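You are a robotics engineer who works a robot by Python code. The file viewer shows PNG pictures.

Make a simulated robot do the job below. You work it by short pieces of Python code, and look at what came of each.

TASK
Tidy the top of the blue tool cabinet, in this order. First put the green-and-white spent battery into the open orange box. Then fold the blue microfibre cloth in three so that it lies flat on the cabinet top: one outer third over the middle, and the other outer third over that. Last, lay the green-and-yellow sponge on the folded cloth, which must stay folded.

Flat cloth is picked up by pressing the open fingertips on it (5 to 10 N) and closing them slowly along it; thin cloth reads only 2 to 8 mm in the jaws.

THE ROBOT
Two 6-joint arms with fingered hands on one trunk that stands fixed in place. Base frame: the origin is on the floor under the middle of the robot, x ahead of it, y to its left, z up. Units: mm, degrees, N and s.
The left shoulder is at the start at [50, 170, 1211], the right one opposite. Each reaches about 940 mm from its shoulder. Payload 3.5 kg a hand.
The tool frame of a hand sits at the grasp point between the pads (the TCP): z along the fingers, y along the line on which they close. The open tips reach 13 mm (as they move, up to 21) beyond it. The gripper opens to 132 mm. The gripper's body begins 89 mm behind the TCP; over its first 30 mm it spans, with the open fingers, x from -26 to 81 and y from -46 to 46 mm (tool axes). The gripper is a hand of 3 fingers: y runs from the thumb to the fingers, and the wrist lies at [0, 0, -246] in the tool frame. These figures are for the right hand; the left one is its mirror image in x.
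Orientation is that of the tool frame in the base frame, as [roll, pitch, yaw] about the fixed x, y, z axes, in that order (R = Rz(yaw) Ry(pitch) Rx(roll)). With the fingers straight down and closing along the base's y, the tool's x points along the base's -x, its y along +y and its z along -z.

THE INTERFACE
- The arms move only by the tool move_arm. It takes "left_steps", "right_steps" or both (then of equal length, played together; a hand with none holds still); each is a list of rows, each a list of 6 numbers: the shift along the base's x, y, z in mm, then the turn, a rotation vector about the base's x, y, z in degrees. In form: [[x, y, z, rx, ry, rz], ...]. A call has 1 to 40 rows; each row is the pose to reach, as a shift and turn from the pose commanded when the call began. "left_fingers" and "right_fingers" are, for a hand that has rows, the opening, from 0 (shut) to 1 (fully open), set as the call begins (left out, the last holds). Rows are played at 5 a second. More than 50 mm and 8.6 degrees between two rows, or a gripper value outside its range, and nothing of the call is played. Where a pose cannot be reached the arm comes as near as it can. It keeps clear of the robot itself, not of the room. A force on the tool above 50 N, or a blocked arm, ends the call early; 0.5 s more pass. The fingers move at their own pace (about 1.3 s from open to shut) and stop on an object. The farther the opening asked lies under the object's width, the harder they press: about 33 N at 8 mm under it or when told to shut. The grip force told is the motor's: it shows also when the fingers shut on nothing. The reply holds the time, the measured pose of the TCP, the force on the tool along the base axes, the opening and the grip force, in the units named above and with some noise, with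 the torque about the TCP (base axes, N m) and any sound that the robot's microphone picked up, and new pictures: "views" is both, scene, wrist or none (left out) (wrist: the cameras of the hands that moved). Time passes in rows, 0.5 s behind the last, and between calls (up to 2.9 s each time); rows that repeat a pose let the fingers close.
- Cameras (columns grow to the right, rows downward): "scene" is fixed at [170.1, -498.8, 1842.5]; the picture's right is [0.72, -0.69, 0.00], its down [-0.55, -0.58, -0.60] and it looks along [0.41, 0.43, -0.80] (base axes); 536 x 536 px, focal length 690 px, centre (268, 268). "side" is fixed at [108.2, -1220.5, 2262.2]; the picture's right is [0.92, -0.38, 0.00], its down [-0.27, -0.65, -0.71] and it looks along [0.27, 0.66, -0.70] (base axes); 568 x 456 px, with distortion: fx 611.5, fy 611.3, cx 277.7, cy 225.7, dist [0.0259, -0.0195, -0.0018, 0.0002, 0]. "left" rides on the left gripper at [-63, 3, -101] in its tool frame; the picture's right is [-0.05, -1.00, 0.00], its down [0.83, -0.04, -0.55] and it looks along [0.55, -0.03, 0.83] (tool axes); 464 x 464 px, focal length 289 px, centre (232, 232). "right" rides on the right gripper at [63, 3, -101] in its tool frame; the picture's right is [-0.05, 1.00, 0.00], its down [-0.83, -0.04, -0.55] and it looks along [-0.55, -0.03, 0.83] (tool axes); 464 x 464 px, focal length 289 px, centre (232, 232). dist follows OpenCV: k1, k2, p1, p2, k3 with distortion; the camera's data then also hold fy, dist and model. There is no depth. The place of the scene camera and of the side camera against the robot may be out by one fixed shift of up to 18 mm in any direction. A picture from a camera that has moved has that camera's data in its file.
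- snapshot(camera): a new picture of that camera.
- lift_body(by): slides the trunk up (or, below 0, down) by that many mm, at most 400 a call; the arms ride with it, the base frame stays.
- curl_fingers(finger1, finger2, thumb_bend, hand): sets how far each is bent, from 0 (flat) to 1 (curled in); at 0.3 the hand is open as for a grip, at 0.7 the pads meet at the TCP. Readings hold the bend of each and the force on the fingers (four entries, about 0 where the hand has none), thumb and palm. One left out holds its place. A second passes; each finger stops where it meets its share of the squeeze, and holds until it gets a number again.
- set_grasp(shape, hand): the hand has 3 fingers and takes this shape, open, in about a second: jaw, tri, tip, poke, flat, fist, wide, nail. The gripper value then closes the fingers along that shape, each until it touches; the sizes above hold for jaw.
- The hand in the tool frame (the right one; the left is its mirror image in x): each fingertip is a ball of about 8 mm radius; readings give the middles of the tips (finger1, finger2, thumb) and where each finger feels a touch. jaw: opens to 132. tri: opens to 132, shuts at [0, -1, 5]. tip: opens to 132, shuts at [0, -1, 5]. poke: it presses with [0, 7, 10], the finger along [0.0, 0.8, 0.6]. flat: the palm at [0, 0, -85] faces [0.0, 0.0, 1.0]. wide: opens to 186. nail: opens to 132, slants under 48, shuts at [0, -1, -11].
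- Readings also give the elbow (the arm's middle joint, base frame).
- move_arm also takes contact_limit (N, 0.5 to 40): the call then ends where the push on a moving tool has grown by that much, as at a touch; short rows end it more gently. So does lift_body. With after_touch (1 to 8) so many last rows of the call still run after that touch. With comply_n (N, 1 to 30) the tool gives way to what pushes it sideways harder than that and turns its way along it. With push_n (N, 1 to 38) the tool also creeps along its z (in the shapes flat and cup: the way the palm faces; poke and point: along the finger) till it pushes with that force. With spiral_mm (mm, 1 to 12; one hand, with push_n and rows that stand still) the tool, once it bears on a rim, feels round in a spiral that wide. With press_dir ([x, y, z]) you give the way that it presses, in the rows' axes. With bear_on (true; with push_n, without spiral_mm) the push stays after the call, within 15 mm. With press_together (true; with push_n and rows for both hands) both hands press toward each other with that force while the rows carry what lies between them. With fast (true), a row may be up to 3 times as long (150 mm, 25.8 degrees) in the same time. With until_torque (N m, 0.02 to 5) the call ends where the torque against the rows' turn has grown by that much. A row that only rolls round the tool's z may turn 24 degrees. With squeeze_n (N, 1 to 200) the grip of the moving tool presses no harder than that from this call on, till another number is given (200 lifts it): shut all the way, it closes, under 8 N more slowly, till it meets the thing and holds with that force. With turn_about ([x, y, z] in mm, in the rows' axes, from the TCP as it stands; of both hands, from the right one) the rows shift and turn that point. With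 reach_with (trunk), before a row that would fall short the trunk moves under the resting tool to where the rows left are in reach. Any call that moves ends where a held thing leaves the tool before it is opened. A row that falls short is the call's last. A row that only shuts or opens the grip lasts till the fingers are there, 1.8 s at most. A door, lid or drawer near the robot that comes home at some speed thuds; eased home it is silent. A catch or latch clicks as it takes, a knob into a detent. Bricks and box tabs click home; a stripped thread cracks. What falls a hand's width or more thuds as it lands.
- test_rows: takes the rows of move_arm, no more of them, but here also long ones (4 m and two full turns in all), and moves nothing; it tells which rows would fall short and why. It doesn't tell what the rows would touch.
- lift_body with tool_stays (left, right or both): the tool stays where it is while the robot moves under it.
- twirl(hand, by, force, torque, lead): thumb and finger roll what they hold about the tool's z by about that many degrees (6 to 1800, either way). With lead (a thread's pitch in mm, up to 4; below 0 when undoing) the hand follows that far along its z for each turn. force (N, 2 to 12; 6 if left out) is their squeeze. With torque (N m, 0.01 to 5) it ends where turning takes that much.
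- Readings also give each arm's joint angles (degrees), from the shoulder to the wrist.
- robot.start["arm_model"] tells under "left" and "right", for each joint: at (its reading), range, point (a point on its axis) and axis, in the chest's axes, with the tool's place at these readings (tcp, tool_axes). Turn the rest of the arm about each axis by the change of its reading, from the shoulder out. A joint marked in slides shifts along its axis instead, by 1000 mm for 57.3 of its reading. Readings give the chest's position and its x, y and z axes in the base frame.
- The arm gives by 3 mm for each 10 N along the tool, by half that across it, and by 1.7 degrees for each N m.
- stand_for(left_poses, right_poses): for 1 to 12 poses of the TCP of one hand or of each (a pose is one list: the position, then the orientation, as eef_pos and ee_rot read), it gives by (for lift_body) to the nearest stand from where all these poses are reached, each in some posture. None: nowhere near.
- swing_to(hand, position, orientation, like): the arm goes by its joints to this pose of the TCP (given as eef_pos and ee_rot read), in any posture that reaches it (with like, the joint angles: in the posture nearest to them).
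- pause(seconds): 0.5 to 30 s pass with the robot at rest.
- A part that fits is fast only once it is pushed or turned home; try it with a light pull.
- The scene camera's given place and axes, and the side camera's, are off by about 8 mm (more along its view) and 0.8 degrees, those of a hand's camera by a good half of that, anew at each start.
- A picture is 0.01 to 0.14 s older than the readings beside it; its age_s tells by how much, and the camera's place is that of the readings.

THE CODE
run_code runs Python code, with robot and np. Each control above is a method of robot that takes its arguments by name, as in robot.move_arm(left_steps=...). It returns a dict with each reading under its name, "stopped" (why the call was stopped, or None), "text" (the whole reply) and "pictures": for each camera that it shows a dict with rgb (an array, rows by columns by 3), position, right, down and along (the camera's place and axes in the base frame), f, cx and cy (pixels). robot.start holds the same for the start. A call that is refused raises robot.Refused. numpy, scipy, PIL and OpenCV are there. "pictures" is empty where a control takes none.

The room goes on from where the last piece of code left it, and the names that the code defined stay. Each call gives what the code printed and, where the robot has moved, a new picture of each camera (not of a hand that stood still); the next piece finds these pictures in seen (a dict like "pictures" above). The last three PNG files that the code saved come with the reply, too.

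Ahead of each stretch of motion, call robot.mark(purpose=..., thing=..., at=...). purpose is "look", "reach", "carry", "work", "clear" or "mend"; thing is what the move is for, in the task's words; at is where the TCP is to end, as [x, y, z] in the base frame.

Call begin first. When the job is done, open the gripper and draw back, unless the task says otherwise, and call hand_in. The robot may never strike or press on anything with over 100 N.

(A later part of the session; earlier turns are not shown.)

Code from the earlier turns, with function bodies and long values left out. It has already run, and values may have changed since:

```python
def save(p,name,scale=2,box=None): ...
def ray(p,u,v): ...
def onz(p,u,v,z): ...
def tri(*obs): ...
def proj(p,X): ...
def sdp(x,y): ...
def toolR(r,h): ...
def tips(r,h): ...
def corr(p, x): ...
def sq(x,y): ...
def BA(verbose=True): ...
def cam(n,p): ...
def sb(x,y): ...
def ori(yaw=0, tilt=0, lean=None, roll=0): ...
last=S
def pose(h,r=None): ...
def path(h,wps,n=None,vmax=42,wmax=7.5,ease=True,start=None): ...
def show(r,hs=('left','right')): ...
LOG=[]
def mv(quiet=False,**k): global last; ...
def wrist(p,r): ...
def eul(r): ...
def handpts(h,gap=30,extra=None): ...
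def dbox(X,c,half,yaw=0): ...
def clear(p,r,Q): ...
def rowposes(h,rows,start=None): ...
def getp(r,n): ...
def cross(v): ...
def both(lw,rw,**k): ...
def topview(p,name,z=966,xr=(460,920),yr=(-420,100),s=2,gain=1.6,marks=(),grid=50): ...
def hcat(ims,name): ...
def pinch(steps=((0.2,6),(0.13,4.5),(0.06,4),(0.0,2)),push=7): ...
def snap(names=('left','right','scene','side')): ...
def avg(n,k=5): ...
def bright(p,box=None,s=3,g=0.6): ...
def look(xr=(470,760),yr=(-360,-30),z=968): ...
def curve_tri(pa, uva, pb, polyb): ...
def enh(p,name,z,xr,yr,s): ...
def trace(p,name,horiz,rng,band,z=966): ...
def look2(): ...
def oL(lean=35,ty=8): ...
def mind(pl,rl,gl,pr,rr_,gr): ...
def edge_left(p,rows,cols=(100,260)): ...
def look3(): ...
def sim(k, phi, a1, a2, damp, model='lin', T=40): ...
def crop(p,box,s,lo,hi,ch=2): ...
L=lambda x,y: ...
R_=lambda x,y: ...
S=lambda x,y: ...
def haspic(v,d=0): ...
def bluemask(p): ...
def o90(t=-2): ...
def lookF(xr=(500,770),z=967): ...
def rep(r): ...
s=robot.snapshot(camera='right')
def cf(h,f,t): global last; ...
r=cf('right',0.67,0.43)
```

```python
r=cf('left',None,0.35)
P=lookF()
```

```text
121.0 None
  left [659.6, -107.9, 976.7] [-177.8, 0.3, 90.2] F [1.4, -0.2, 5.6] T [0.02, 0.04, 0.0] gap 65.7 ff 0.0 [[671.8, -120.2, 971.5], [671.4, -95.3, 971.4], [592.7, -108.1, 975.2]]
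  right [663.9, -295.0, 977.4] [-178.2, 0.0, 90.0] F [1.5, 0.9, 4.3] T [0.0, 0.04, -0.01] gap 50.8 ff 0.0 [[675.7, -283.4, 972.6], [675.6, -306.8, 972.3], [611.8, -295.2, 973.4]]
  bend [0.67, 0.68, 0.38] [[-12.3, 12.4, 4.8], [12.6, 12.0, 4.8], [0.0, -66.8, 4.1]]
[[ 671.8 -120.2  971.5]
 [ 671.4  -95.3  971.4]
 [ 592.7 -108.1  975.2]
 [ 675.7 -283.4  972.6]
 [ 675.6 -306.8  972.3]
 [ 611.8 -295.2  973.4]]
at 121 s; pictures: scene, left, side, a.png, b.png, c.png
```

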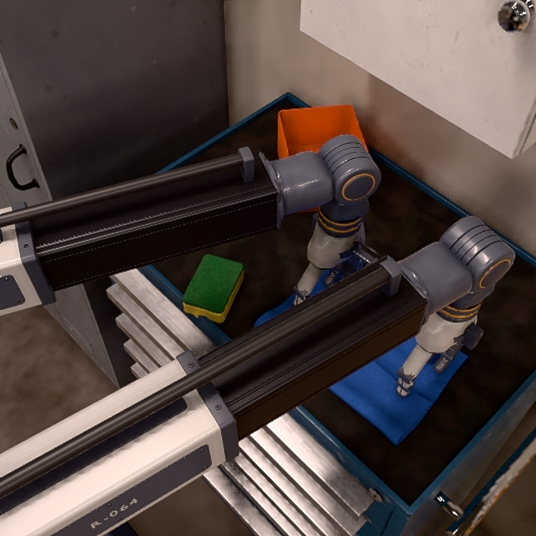

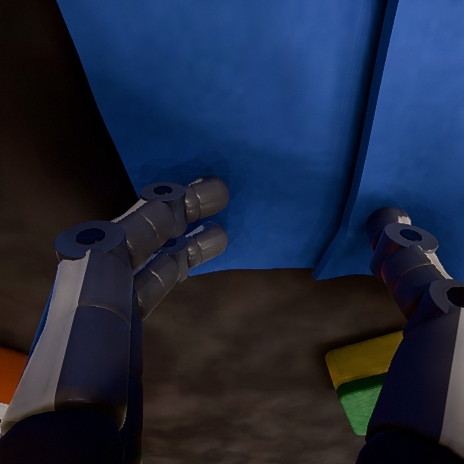

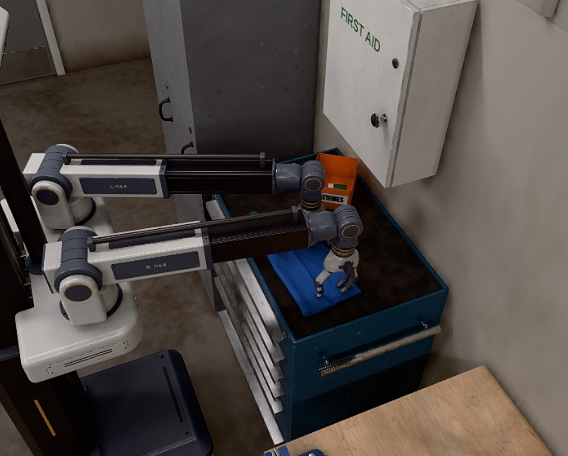

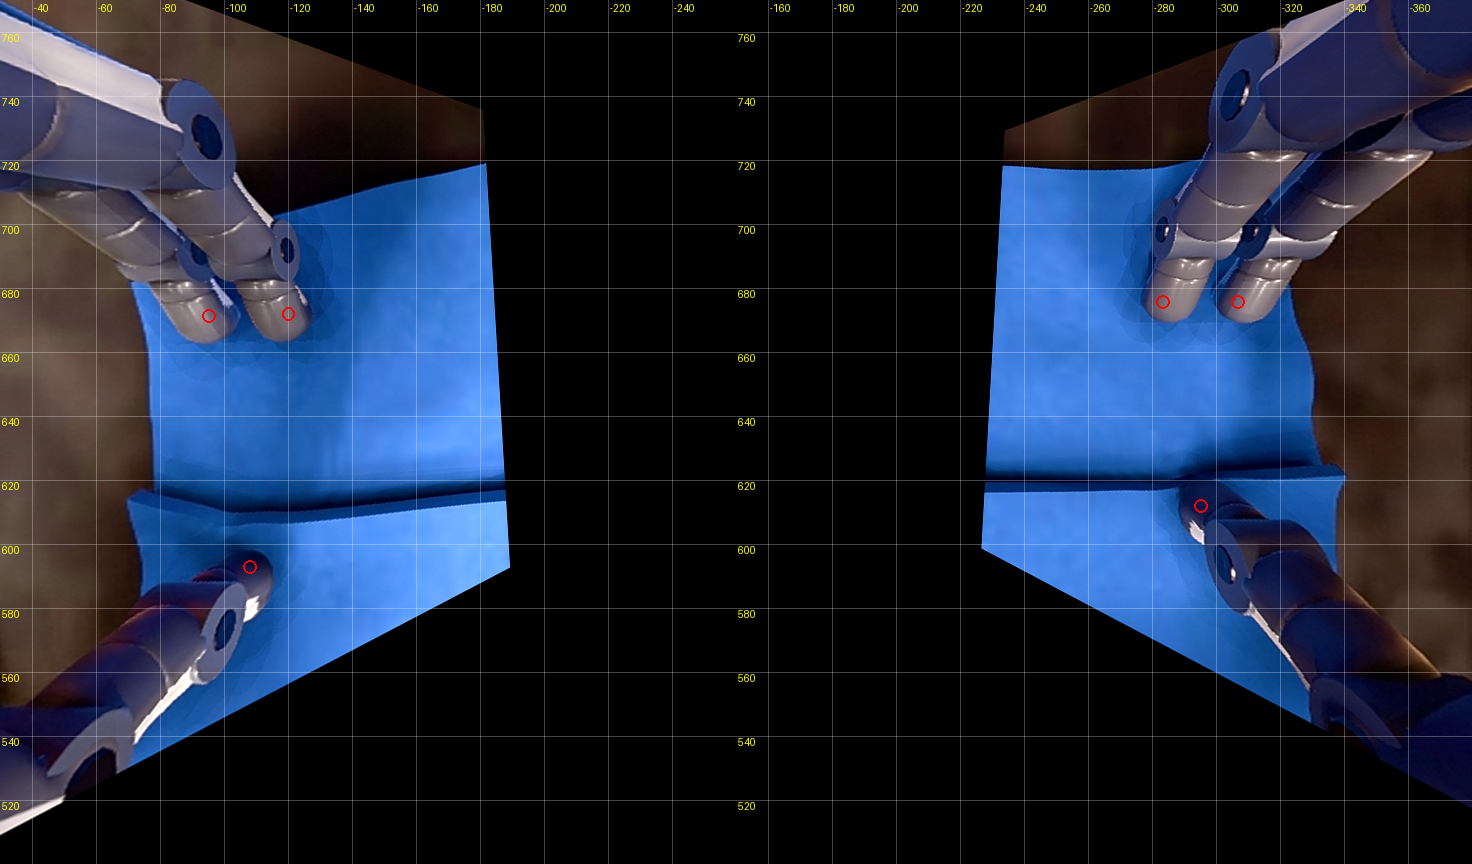

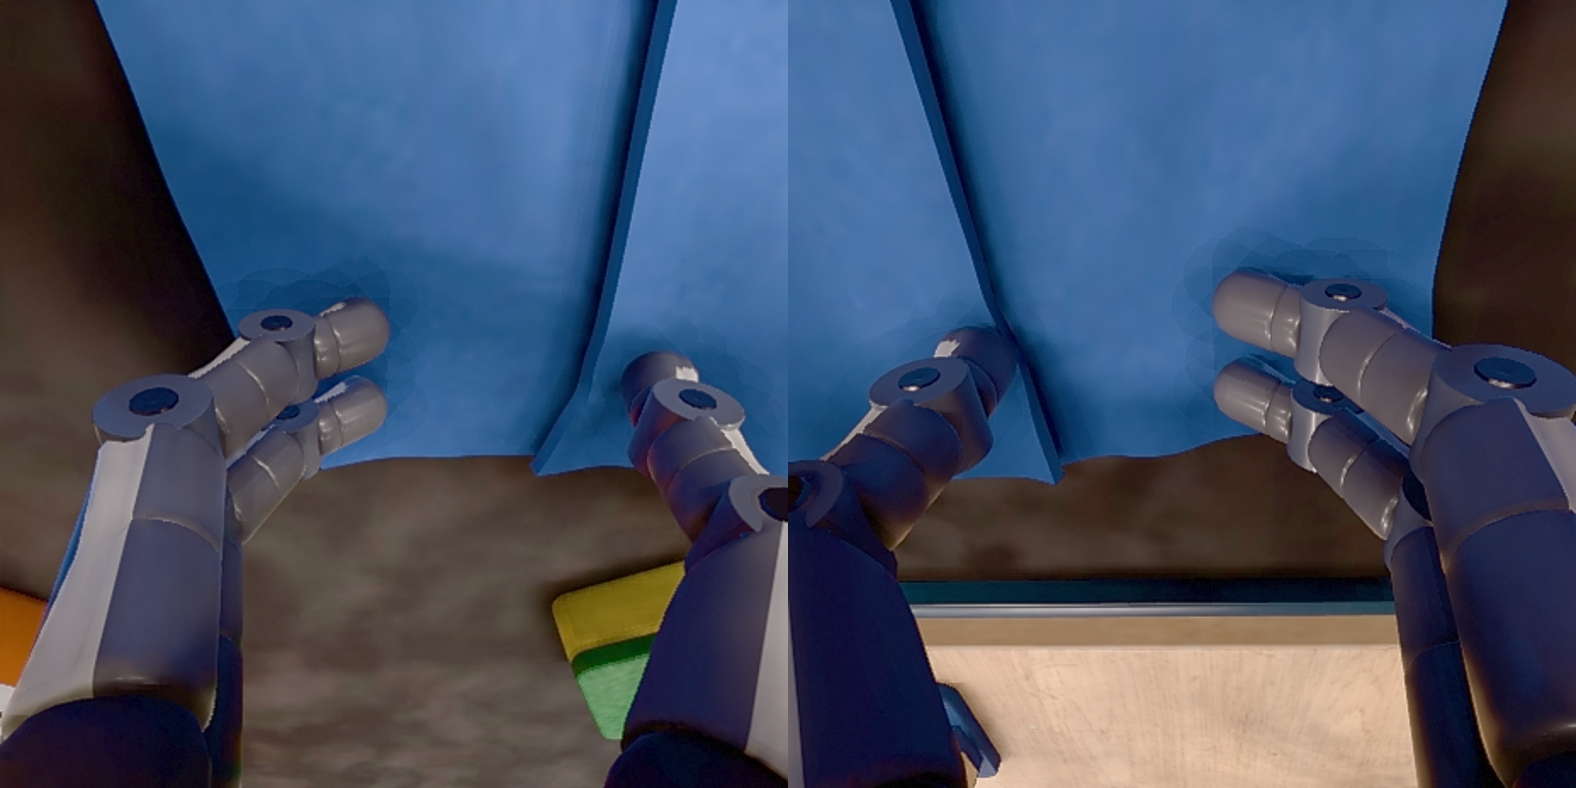

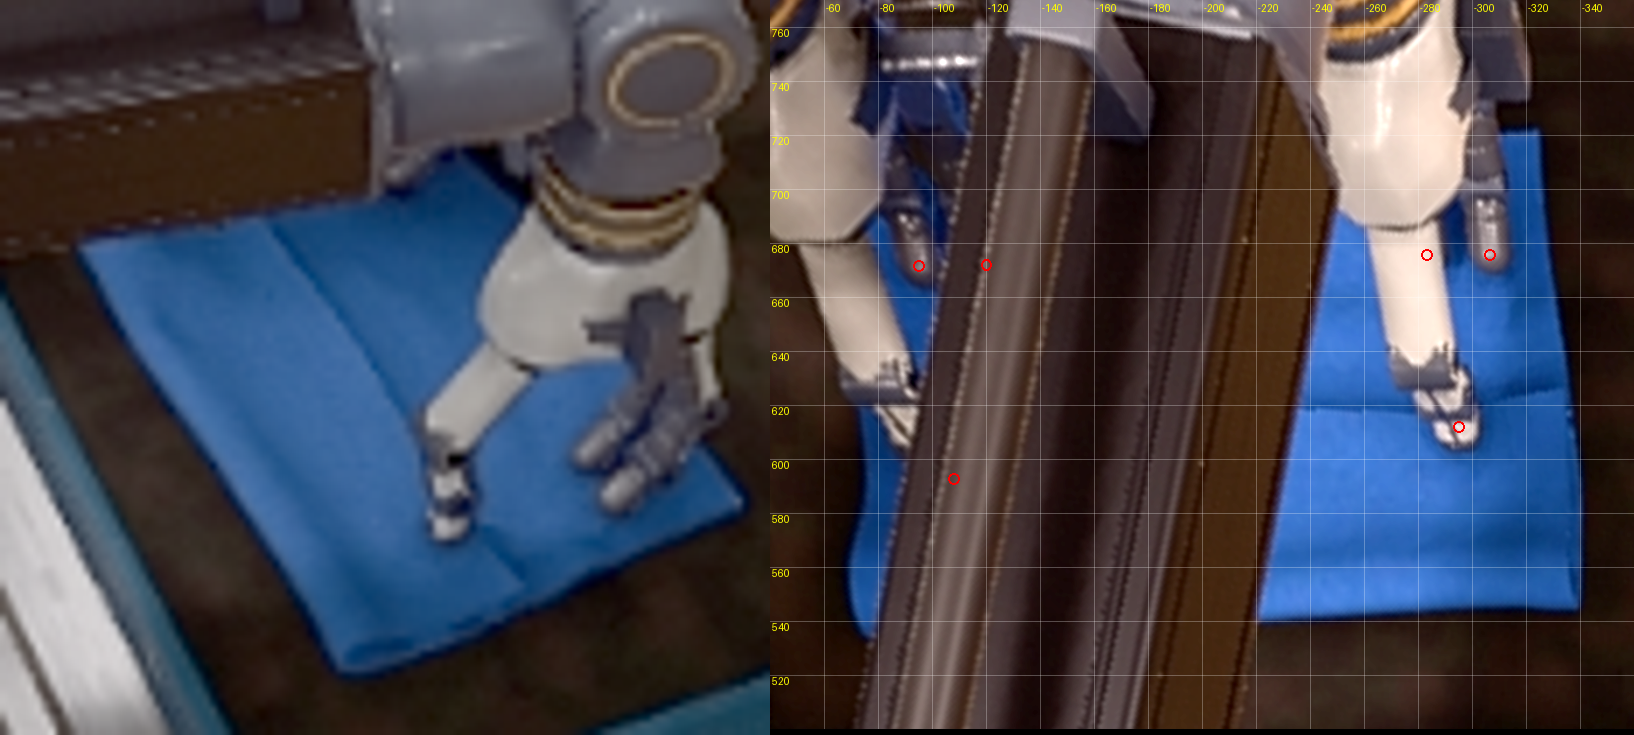

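```python
robot.mark(purpose="reach",thing="blue microfibre cloth",at=[696,-196,980])
r=mv(True,left_steps=[[0,0,6,0,0,0],[2,0,16,0,0,0]],right_steps=[[0,0,6,0,0,0],[2,0,16,0,0,0]]);rep(r)
lw,rw=both([((674,-106,1002),ori(-45,-1,0)),((686,-104,994),ori(0))],[((686,-292,1002),ori(-45,-1,0)),((705,-287,994),ori(0))],wmax=7.6)
t=robot.test_rows(left_steps=lw,right_steps=rw);print(len(lw),t['text'])
print([mind(pl,rl,34,pr,rr,34) for (pl,rl),(pr,rr) in zip(rowposes('left',lw),rowposes('right',rw))])
if 'every row' in t['text']:
    r=mv(True,left_steps=lw,right_steps=rw,left_fingers=0.26,right_fingers=0.26);rep(r)
    P=lookF()
```

```text
122.0 stopped in row 2 (left hand): the held thing left the tool; the commanded pose is now the measured one
  left [660.2, -108.0, 990.1] [-177.8, 0.2, 90.2] F [0.4, -0.3, -0.1] T [0.0, 0.02, -0.02] gap 67.0 ff 0.1 [[672.9, -119.1, 984.6], [673.2, -95.9, 984.6], [591.5, -108.0, 988.6]]
  right [666.5, -296.0, 987.7] [-178.1, -0.1, 90.0] F [-1.1, -0.3, 0.5] T [0.03, 0.0, 0.01] gap 51.8 ff 0.0 [[679.5, -283.4, 980.8], [679.4, -308.3, 980.2], [613.1, -297.1, 984.2]]
14 every row is in reach
left fingertips at the last pose, as now bent (base frame): [[697.0, -91.0, 989.0], [673.0, -91.0, 989.0], [685.0, -173.0, 990.0]]
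right fingertips at the last pose, as now bent (base frame): [[692.0, -273.0, 989.0], [716.0, -273.0, 989.0], [704.0, -339.0, 990.0]]
[15, 17, 22, 32, 44, 59, 67, 74, 76, 75, 75, 74, 72, 72]
125.3 None
  left [684.8, -103.5, 993.6] [-180.0, 0.0, 179.7] F [0.2, 0.0, 0.0] T [0.02, -0.04, 0.03] gap 34.9 ff 0.1 [[697.1, -79.2, 988.6], [673.1, -78.9, 988.5], [685.2, -129.6, 989.2]]
  right [704.0, -286.4, 994.1] [180.0, 0.0, -179.8] F [0.2, 0.7, -0.5] T [0.02, -0.01, 0.01] gap 32.4 ff 0.1 [[692.0, -260.7, 989.1], [715.3, -261.6, 988.9], [704.0, -312.6, 989.2]]
[[ 697.1  -79.2  988.6]
 [ 673.1  -78.9  988.5]
 [ 685.2 -129.6  989.2]
 [ 692.  -260.7  989.1]
 [ 715.3 -261.6  988.9]
 [ 704.  -312.6  989.2]]
at 125 s; pictures: scene, right, left, side, a.png, b.png, c.png
```

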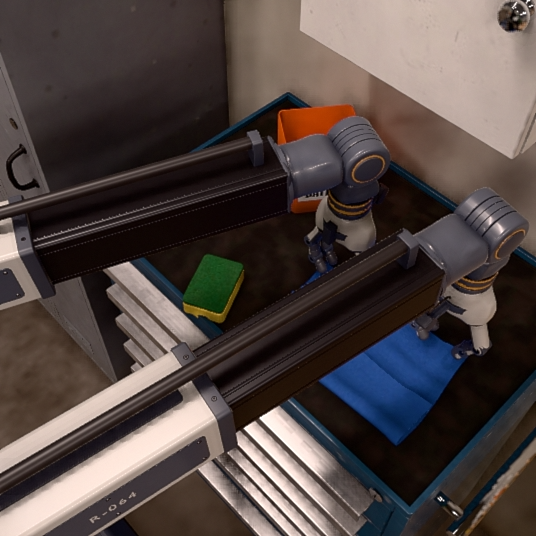

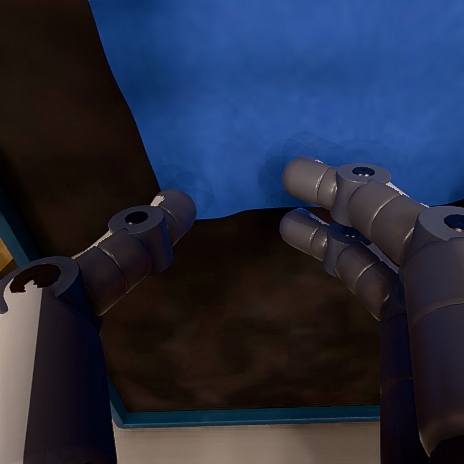

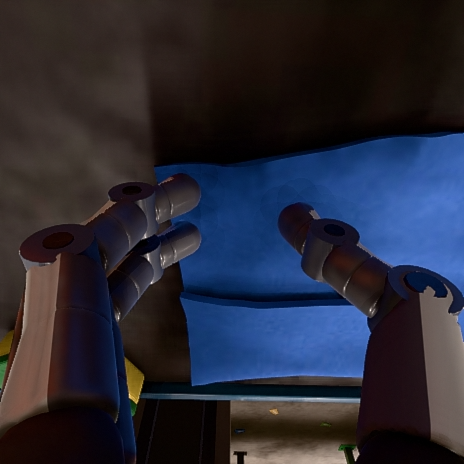

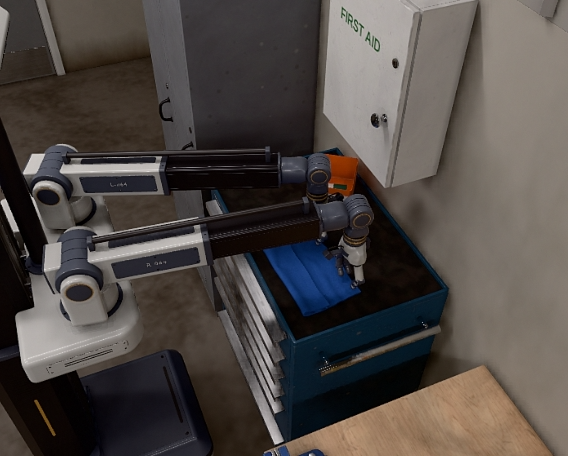

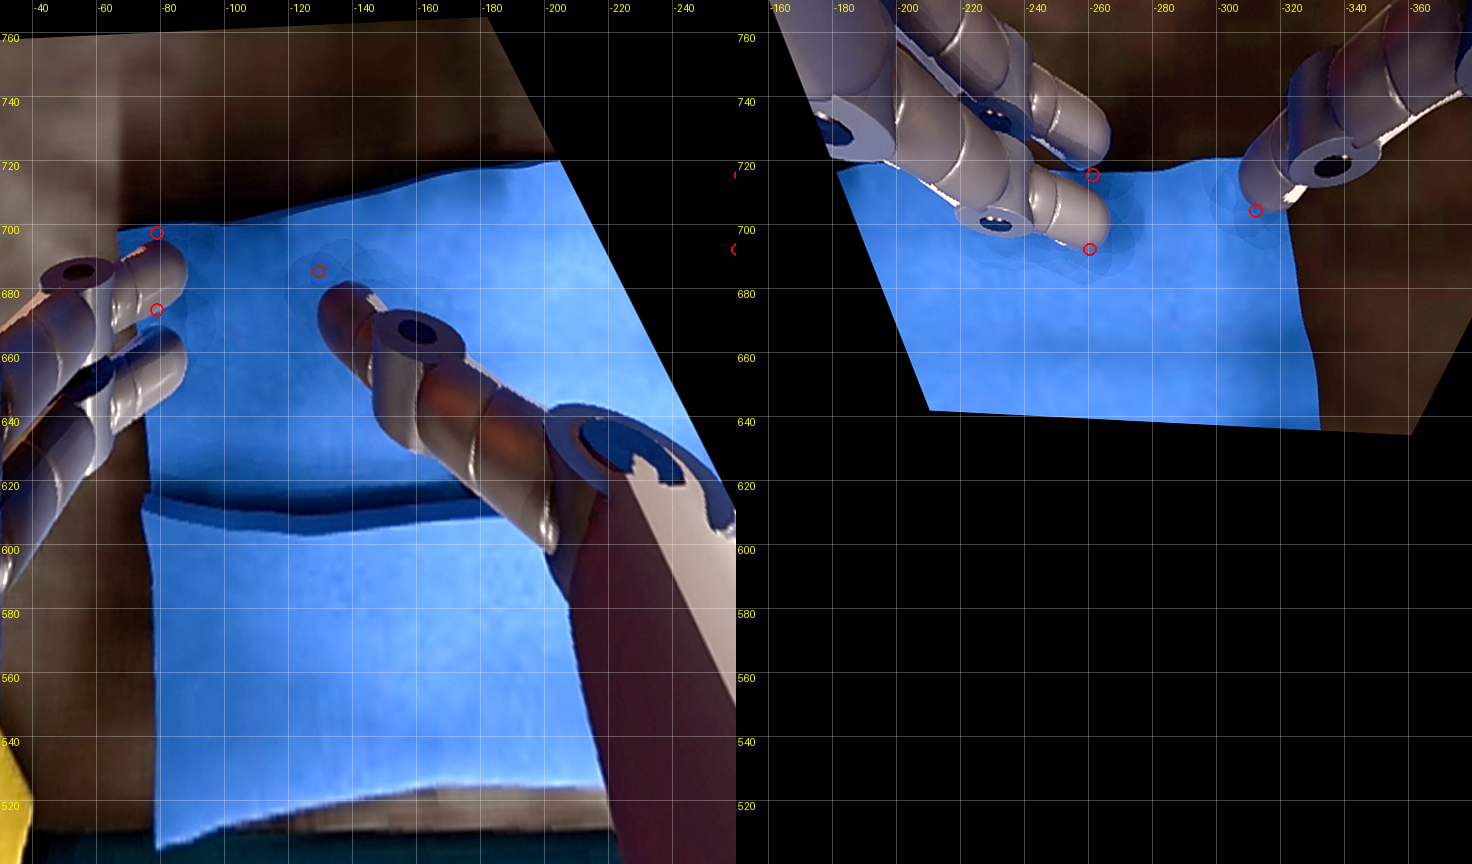

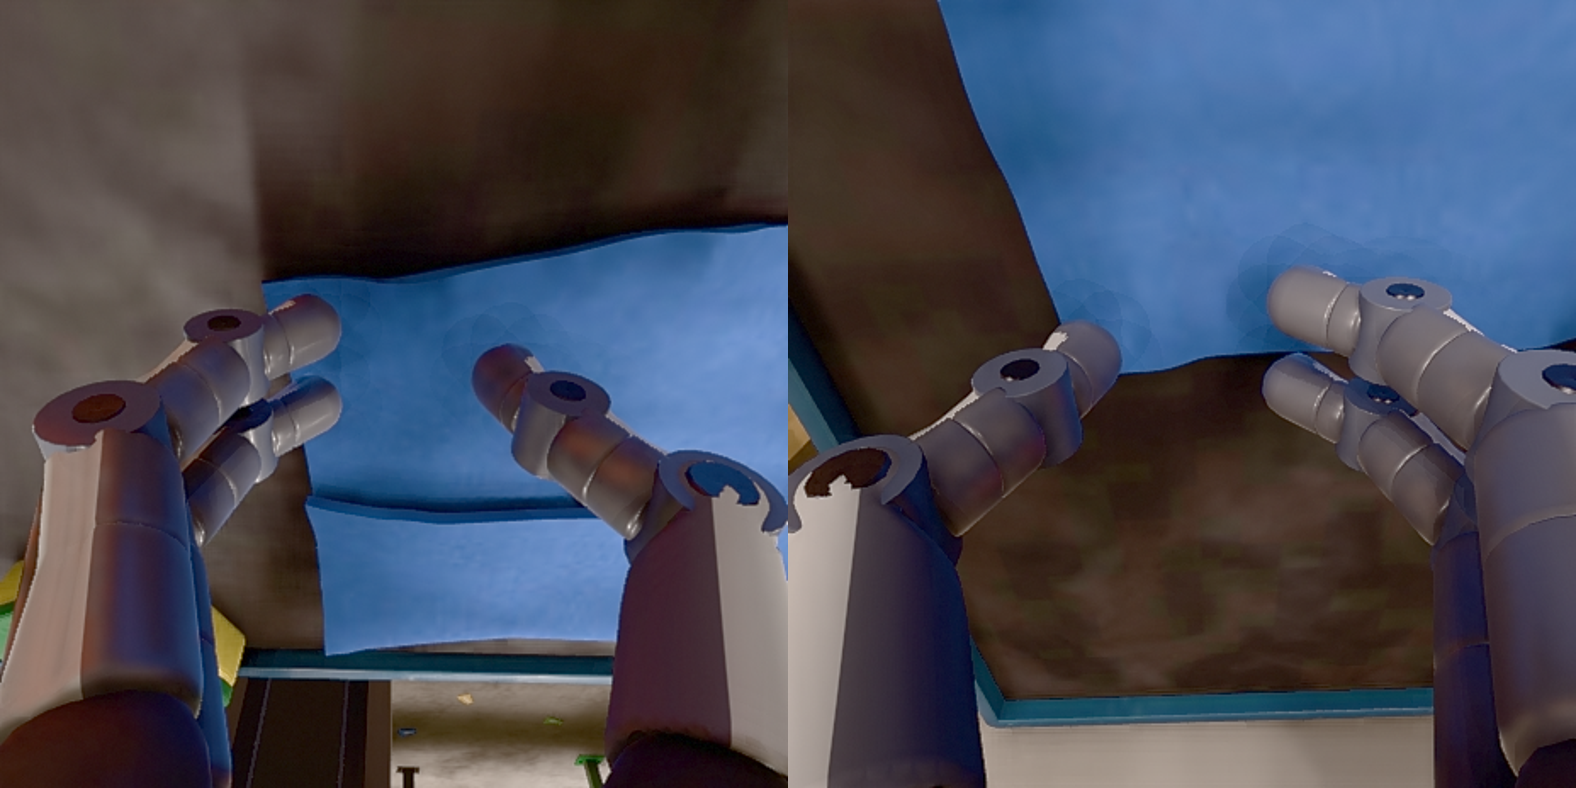

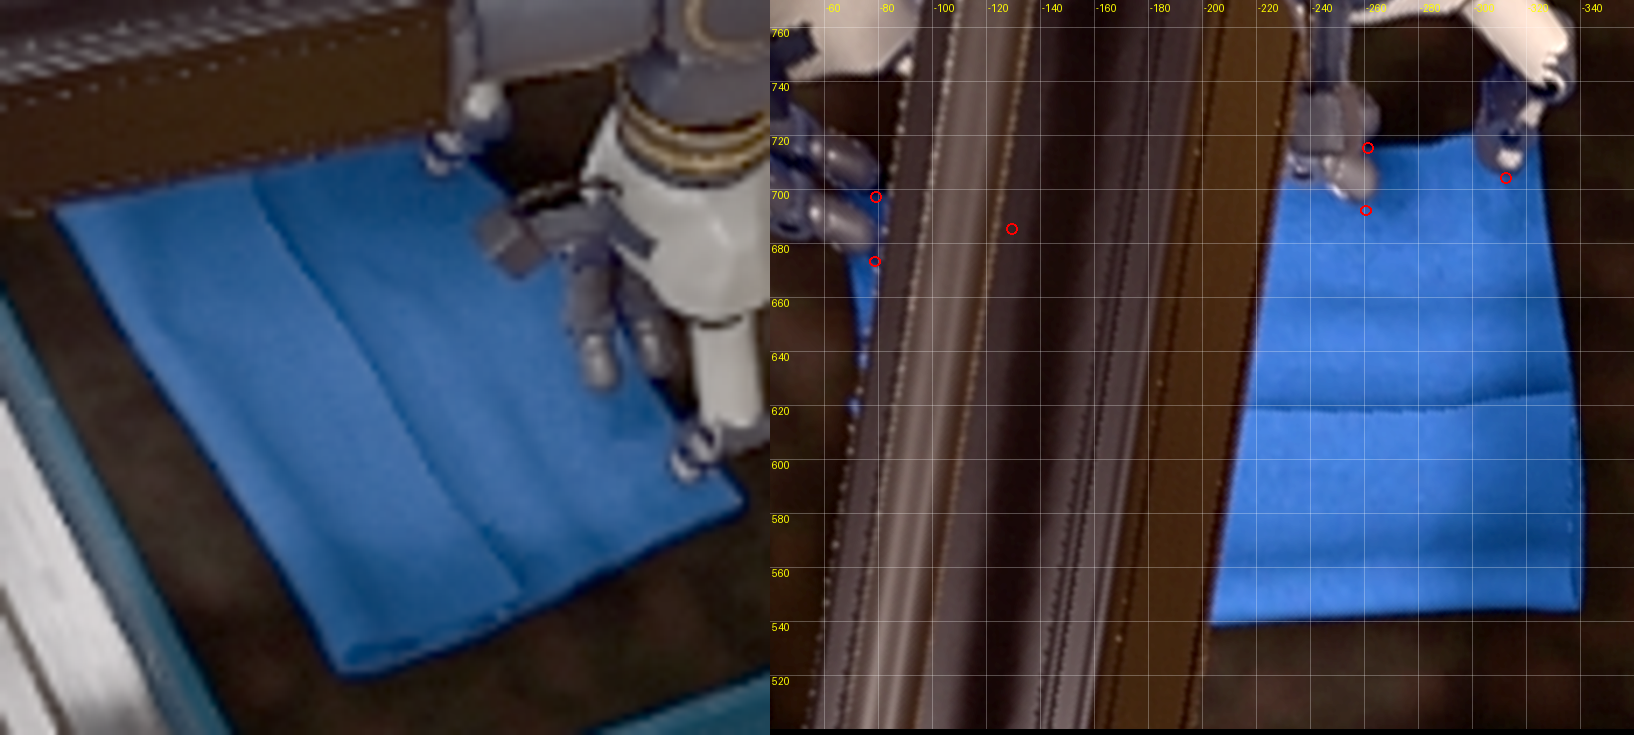

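```python
lw,rw=path('left',[((686,-105.5,986),ori(4)),((686,-105.5,979),None)],n=3),path('right',[((705,-285.5,986),ori(1)),((705,-285.5,979),None)],n=3)
r=mv(True,left_steps=lw,right_steps=rw);rep(r)
r=mv(True,left_steps=[[0]*6]*4,right_steps=[[0]*6]*4,push_n=7);rep(r)
if min(r['left_contact_force'][2],r['right_contact_force'][2])>4.5 and not r['stopped']:
    r=pinch()
P=lookF()
```

```text
126.5 None
  left [685.7, -104.7, 979.7] [180.0, -0.2, -175.7] F [0.5, 0.6, -0.2] T [-0.02, 0.0, -0.01] gap 34.9 ff 0.1 [[696.0, -79.5, 974.7], [672.1, -81.2, 974.6], [688.1, -130.7, 975.3]]
  right [705.3, -285.3, 980.0] [-180.0, -0.1, -179.5] F [-0.7, -1.2, 0.4] T [-0.01, -0.01, -0.01] gap 32.4 ff 0.1 [[693.2, -259.7, 975.0], [716.5, -260.4, 974.8], [705.4, -311.5, 975.1]]
127.8 None
  left [685.9, -105.0, 976.1] [180.0, -0.1, -175.7] F [-1.0, 0.2, 7.6] T [-0.02, 0.01, -0.01] gap 35.0 ff 0.0 [[696.2, -79.8, 971.1], [672.3, -81.5, 971.0], [688.3, -131.0, 971.7]]
  right [705.0, -284.2, 975.4] [-180.0, 0.0, -179.5] F [0.4, -0.4, 5.7] T [0.03, -0.02, -0.01] gap 35.9 ff 0.0 [[692.9, -258.6, 970.4], [716.2, -259.3, 970.2], [705.0, -309.8, 971.7]]
None [([685.3, -111.2, 974.2], [-0.1, -0.8, 2.8], 16.2, 5.9, [0.0, 0.1, 0.0, 0.0, 0.1, 0.0]), ([704.9, -278.7, 974.4], [-0.2, -0.3, 3.3], 16.1, 6.6, [0.1, 0.1, 0.1, 0.1, 0.1, 0.0])]
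None [([685.8, -114.9, 975.3], [1.0, -0.7, 6.9], 17.8, 0.0, [0.0, 0.0, 0.1, 0.0, 0.0, 0.0]), ([705.5, -274.8, 974.8], [0.4, 0.0, 8.1], 16.7, 0.0, [0.1, 0.0, 0.0, 0.0, 0.0, 0.1])]
None [([685.2, -116.7, 974.7], [0.0, 0.3, 4.5], 8.8, 12.8, [0.0, 0.0, 0.1, 0.0, 0.1, 0.0]), ([705.7, -270.3, 974.7], [0.0, 0.0, 3.7], 9.0, 12.7, [0.0, 0.0, 0.0, 0.0, 0.1, 0.0])]
None [([684.0, -118.6, 973.9], [0.2, 1.6, 6.3], 6.5, 33.1, [0.1, 0.0, 0.0, 0.1, 0.1, 0.0]), ([705.7, -269.3, 974.1], [0.1, -2.5, 6.7], 8.1, 32.9, [0.1, 0.0, 0.1, 0.1, 0.0, 0.0])]
[[ 695.5 -108.2  970.8]
 [ 671.4 -113.   971.3]
 [ 684.3 -123.4  973.2]
 [ 693.6 -262.5  971.8]
 [ 718.3 -261.5  970.4]
 [ 705.6 -276.2  973.5]]
at 132 s; pictures: scene, right, left, side, a.png, b.png, c.png
```

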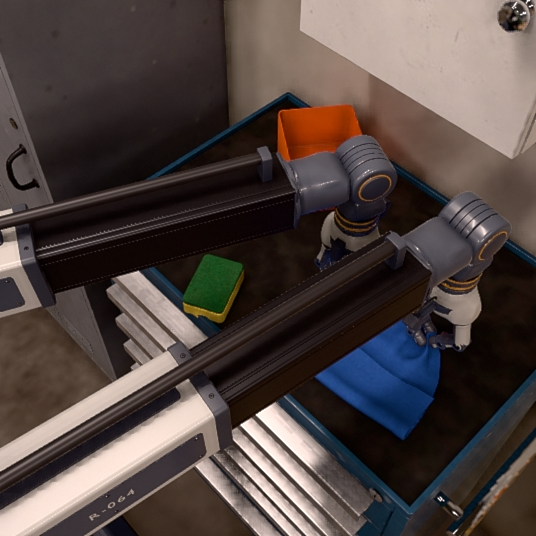

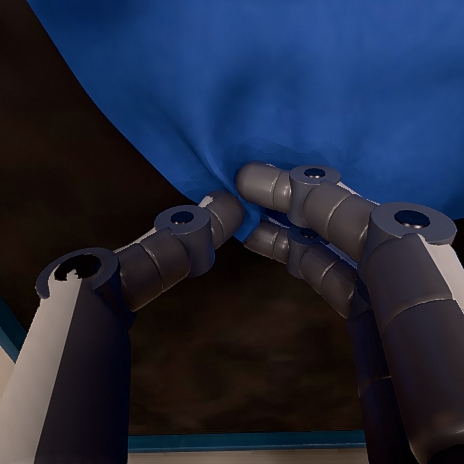

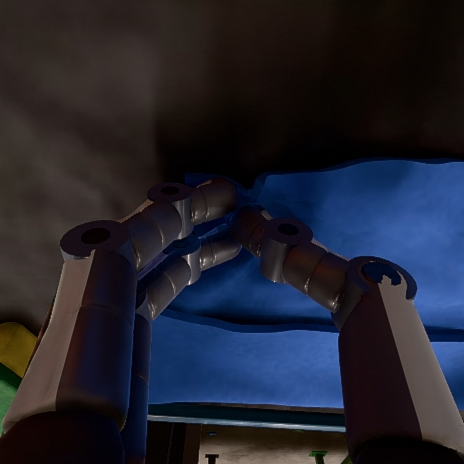

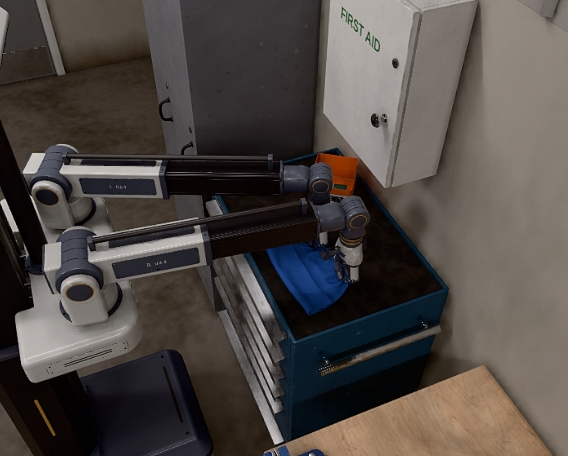

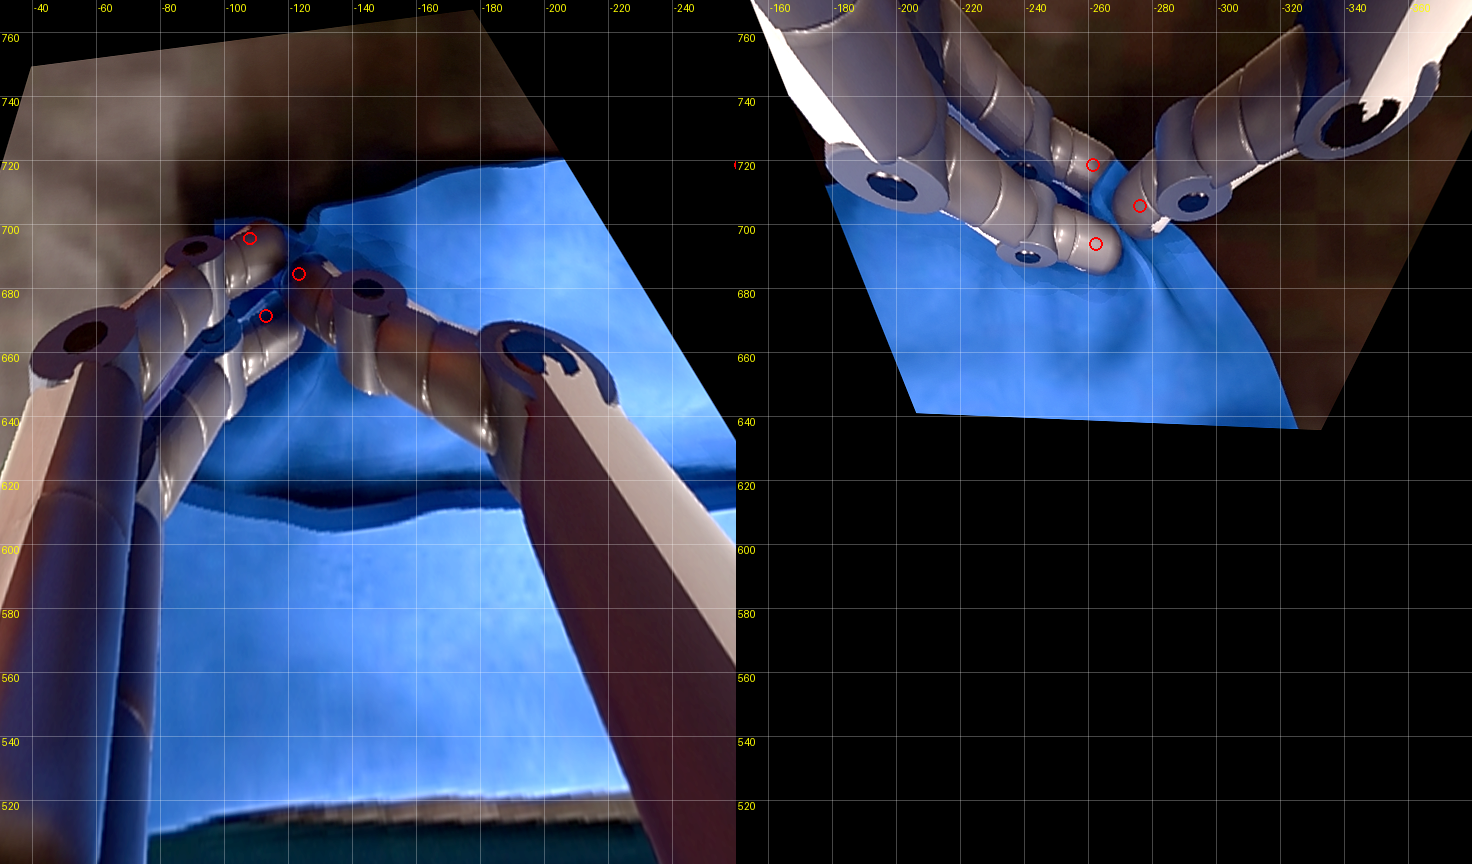

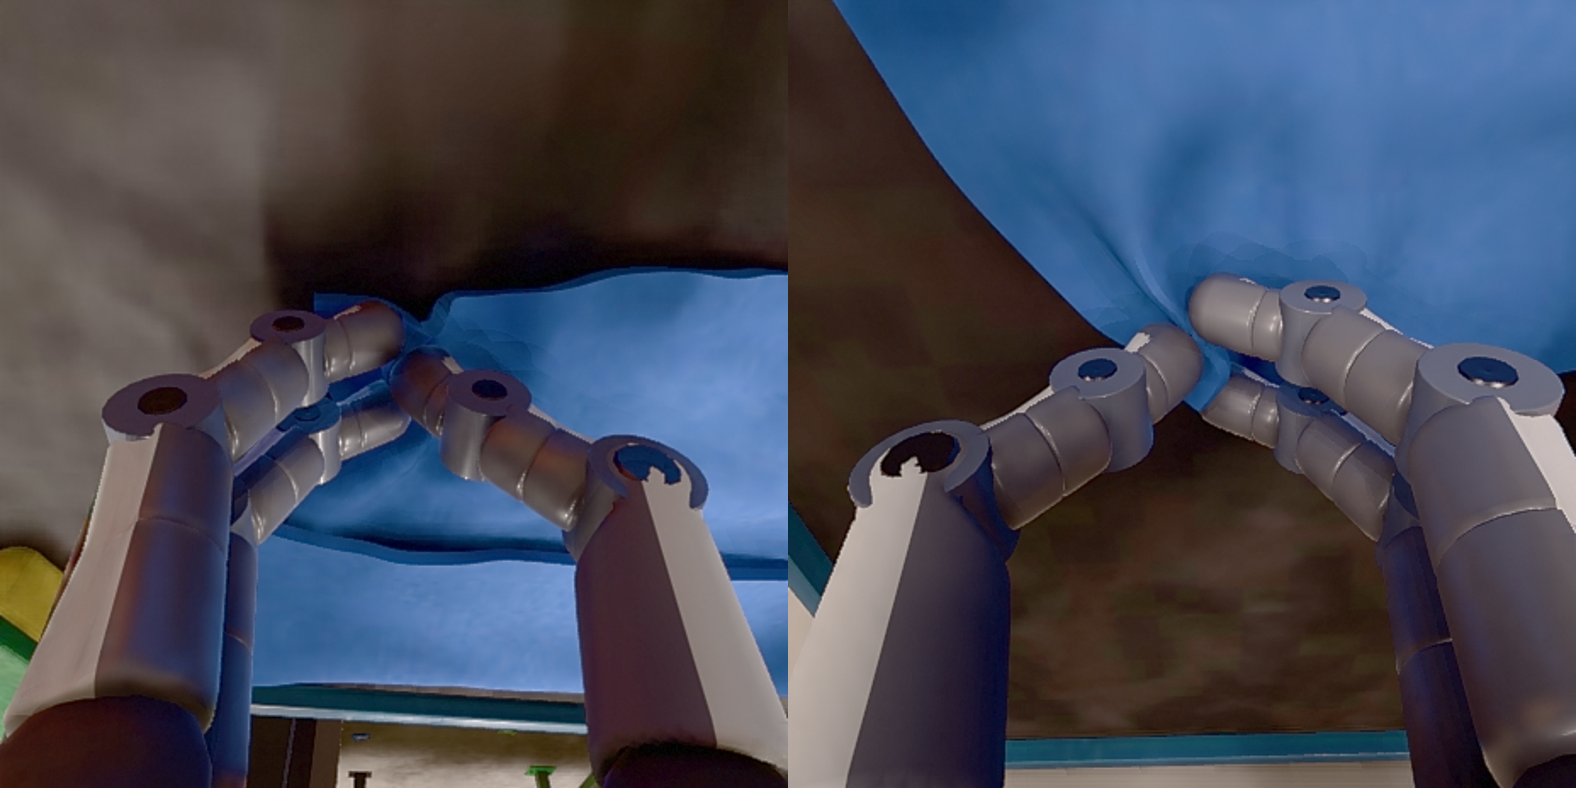

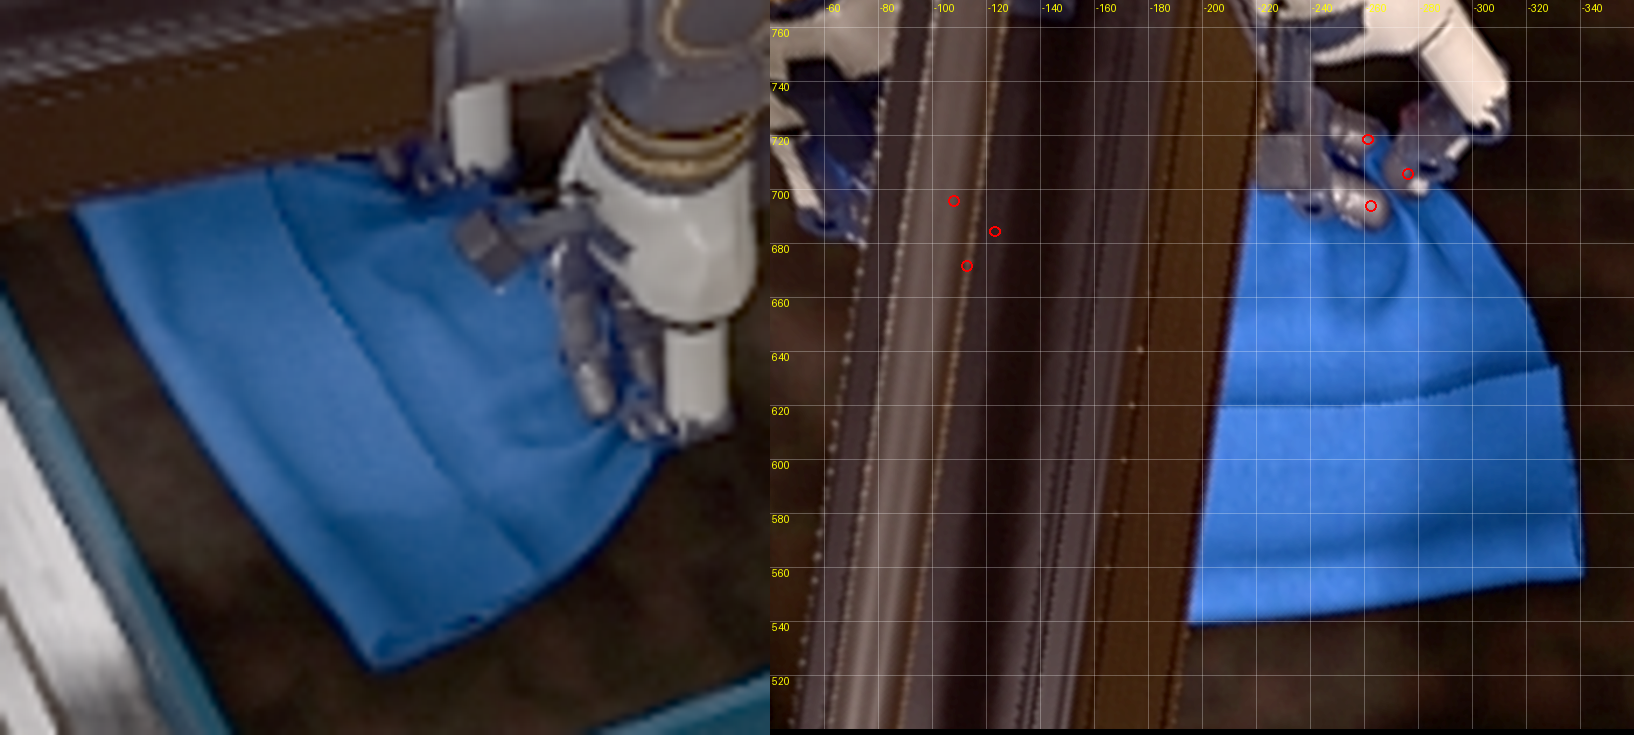

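```python
robot.mark(purpose="work",thing="blue microfibre cloth",at=[750,-193,998])
lw,rw=both([((692,-116,986),ori(3,12,3)),((720,-113,994),ori(1,26,1)),((746,-111,998),ori(0,38,0))],[((710,-271,986),ori(0,12,0)),((733,-274,994),ori(0,26,0)),((756,-276,998),ori(0,38,0))],vmax=12,wmax=6)
t=robot.test_rows(left_steps=lw,right_steps=rw);print(len(lw),t['text'])
print([clear(p,r_,handpts('left',8)) for p,r_ in rowposes('left',lw)][-1],[min(clear(p,r_,handpts('right',8))['fa'] for p,r_ in rowposes('right',rw))])
if 'every row' in t['text']:
    r=mv(True,left_steps=lw,right_steps=rw);rep(r)
    P=lookF(xr=(540,810),z=968)
```

```text
9 every row is in reach
left fingertips at the last pose, as now bent (base frame): [[758.0, -105.0, 1000.0], [739.0, -108.0, 986.0], [747.0, -119.0, 995.0]]
right fingertips at the last pose, as now bent (base frame): [[748.0, -269.0, 986.0], [767.0, -268.0, 1000.0], [756.0, -283.0, 995.0]]
{'fa': 127, 'box': 90, 'z': 976} [51]
134.1 None
  left [748.1, -114.0, 996.0] [179.9, 38.0, 179.8] F [-0.6, -0.2, -0.3] T [-0.03, 0.01, -0.01] gap 6.0 ff 33.2 [[760.4, -105.3, 1000.3], [740.8, -108.8, 986.1], [748.4, -118.8, 995.4]]
  right [755.4, -277.3, 994.3] [-179.8, 38.0, -179.7] F [1.0, 0.3, 0.3] T [0.01, 0.05, 0.04] gap 7.3 ff 33.0 [[747.3, -270.5, 985.1], [767.7, -269.5, 999.2], [756.6, -283.6, 992.7]]
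[[ 760.4 -105.3 1000.3]
 [ 740.8 -108.8  986.1]
 [ 748.4 -118.8  995.4]
 [ 747.3 -270.5  985.1]
 [ 767.7 -269.5  999.2]
 [ 756.6 -283.6  992.7]]
at 134 s; pictures: scene, right, left, side, a.png, b.png, c.png
```

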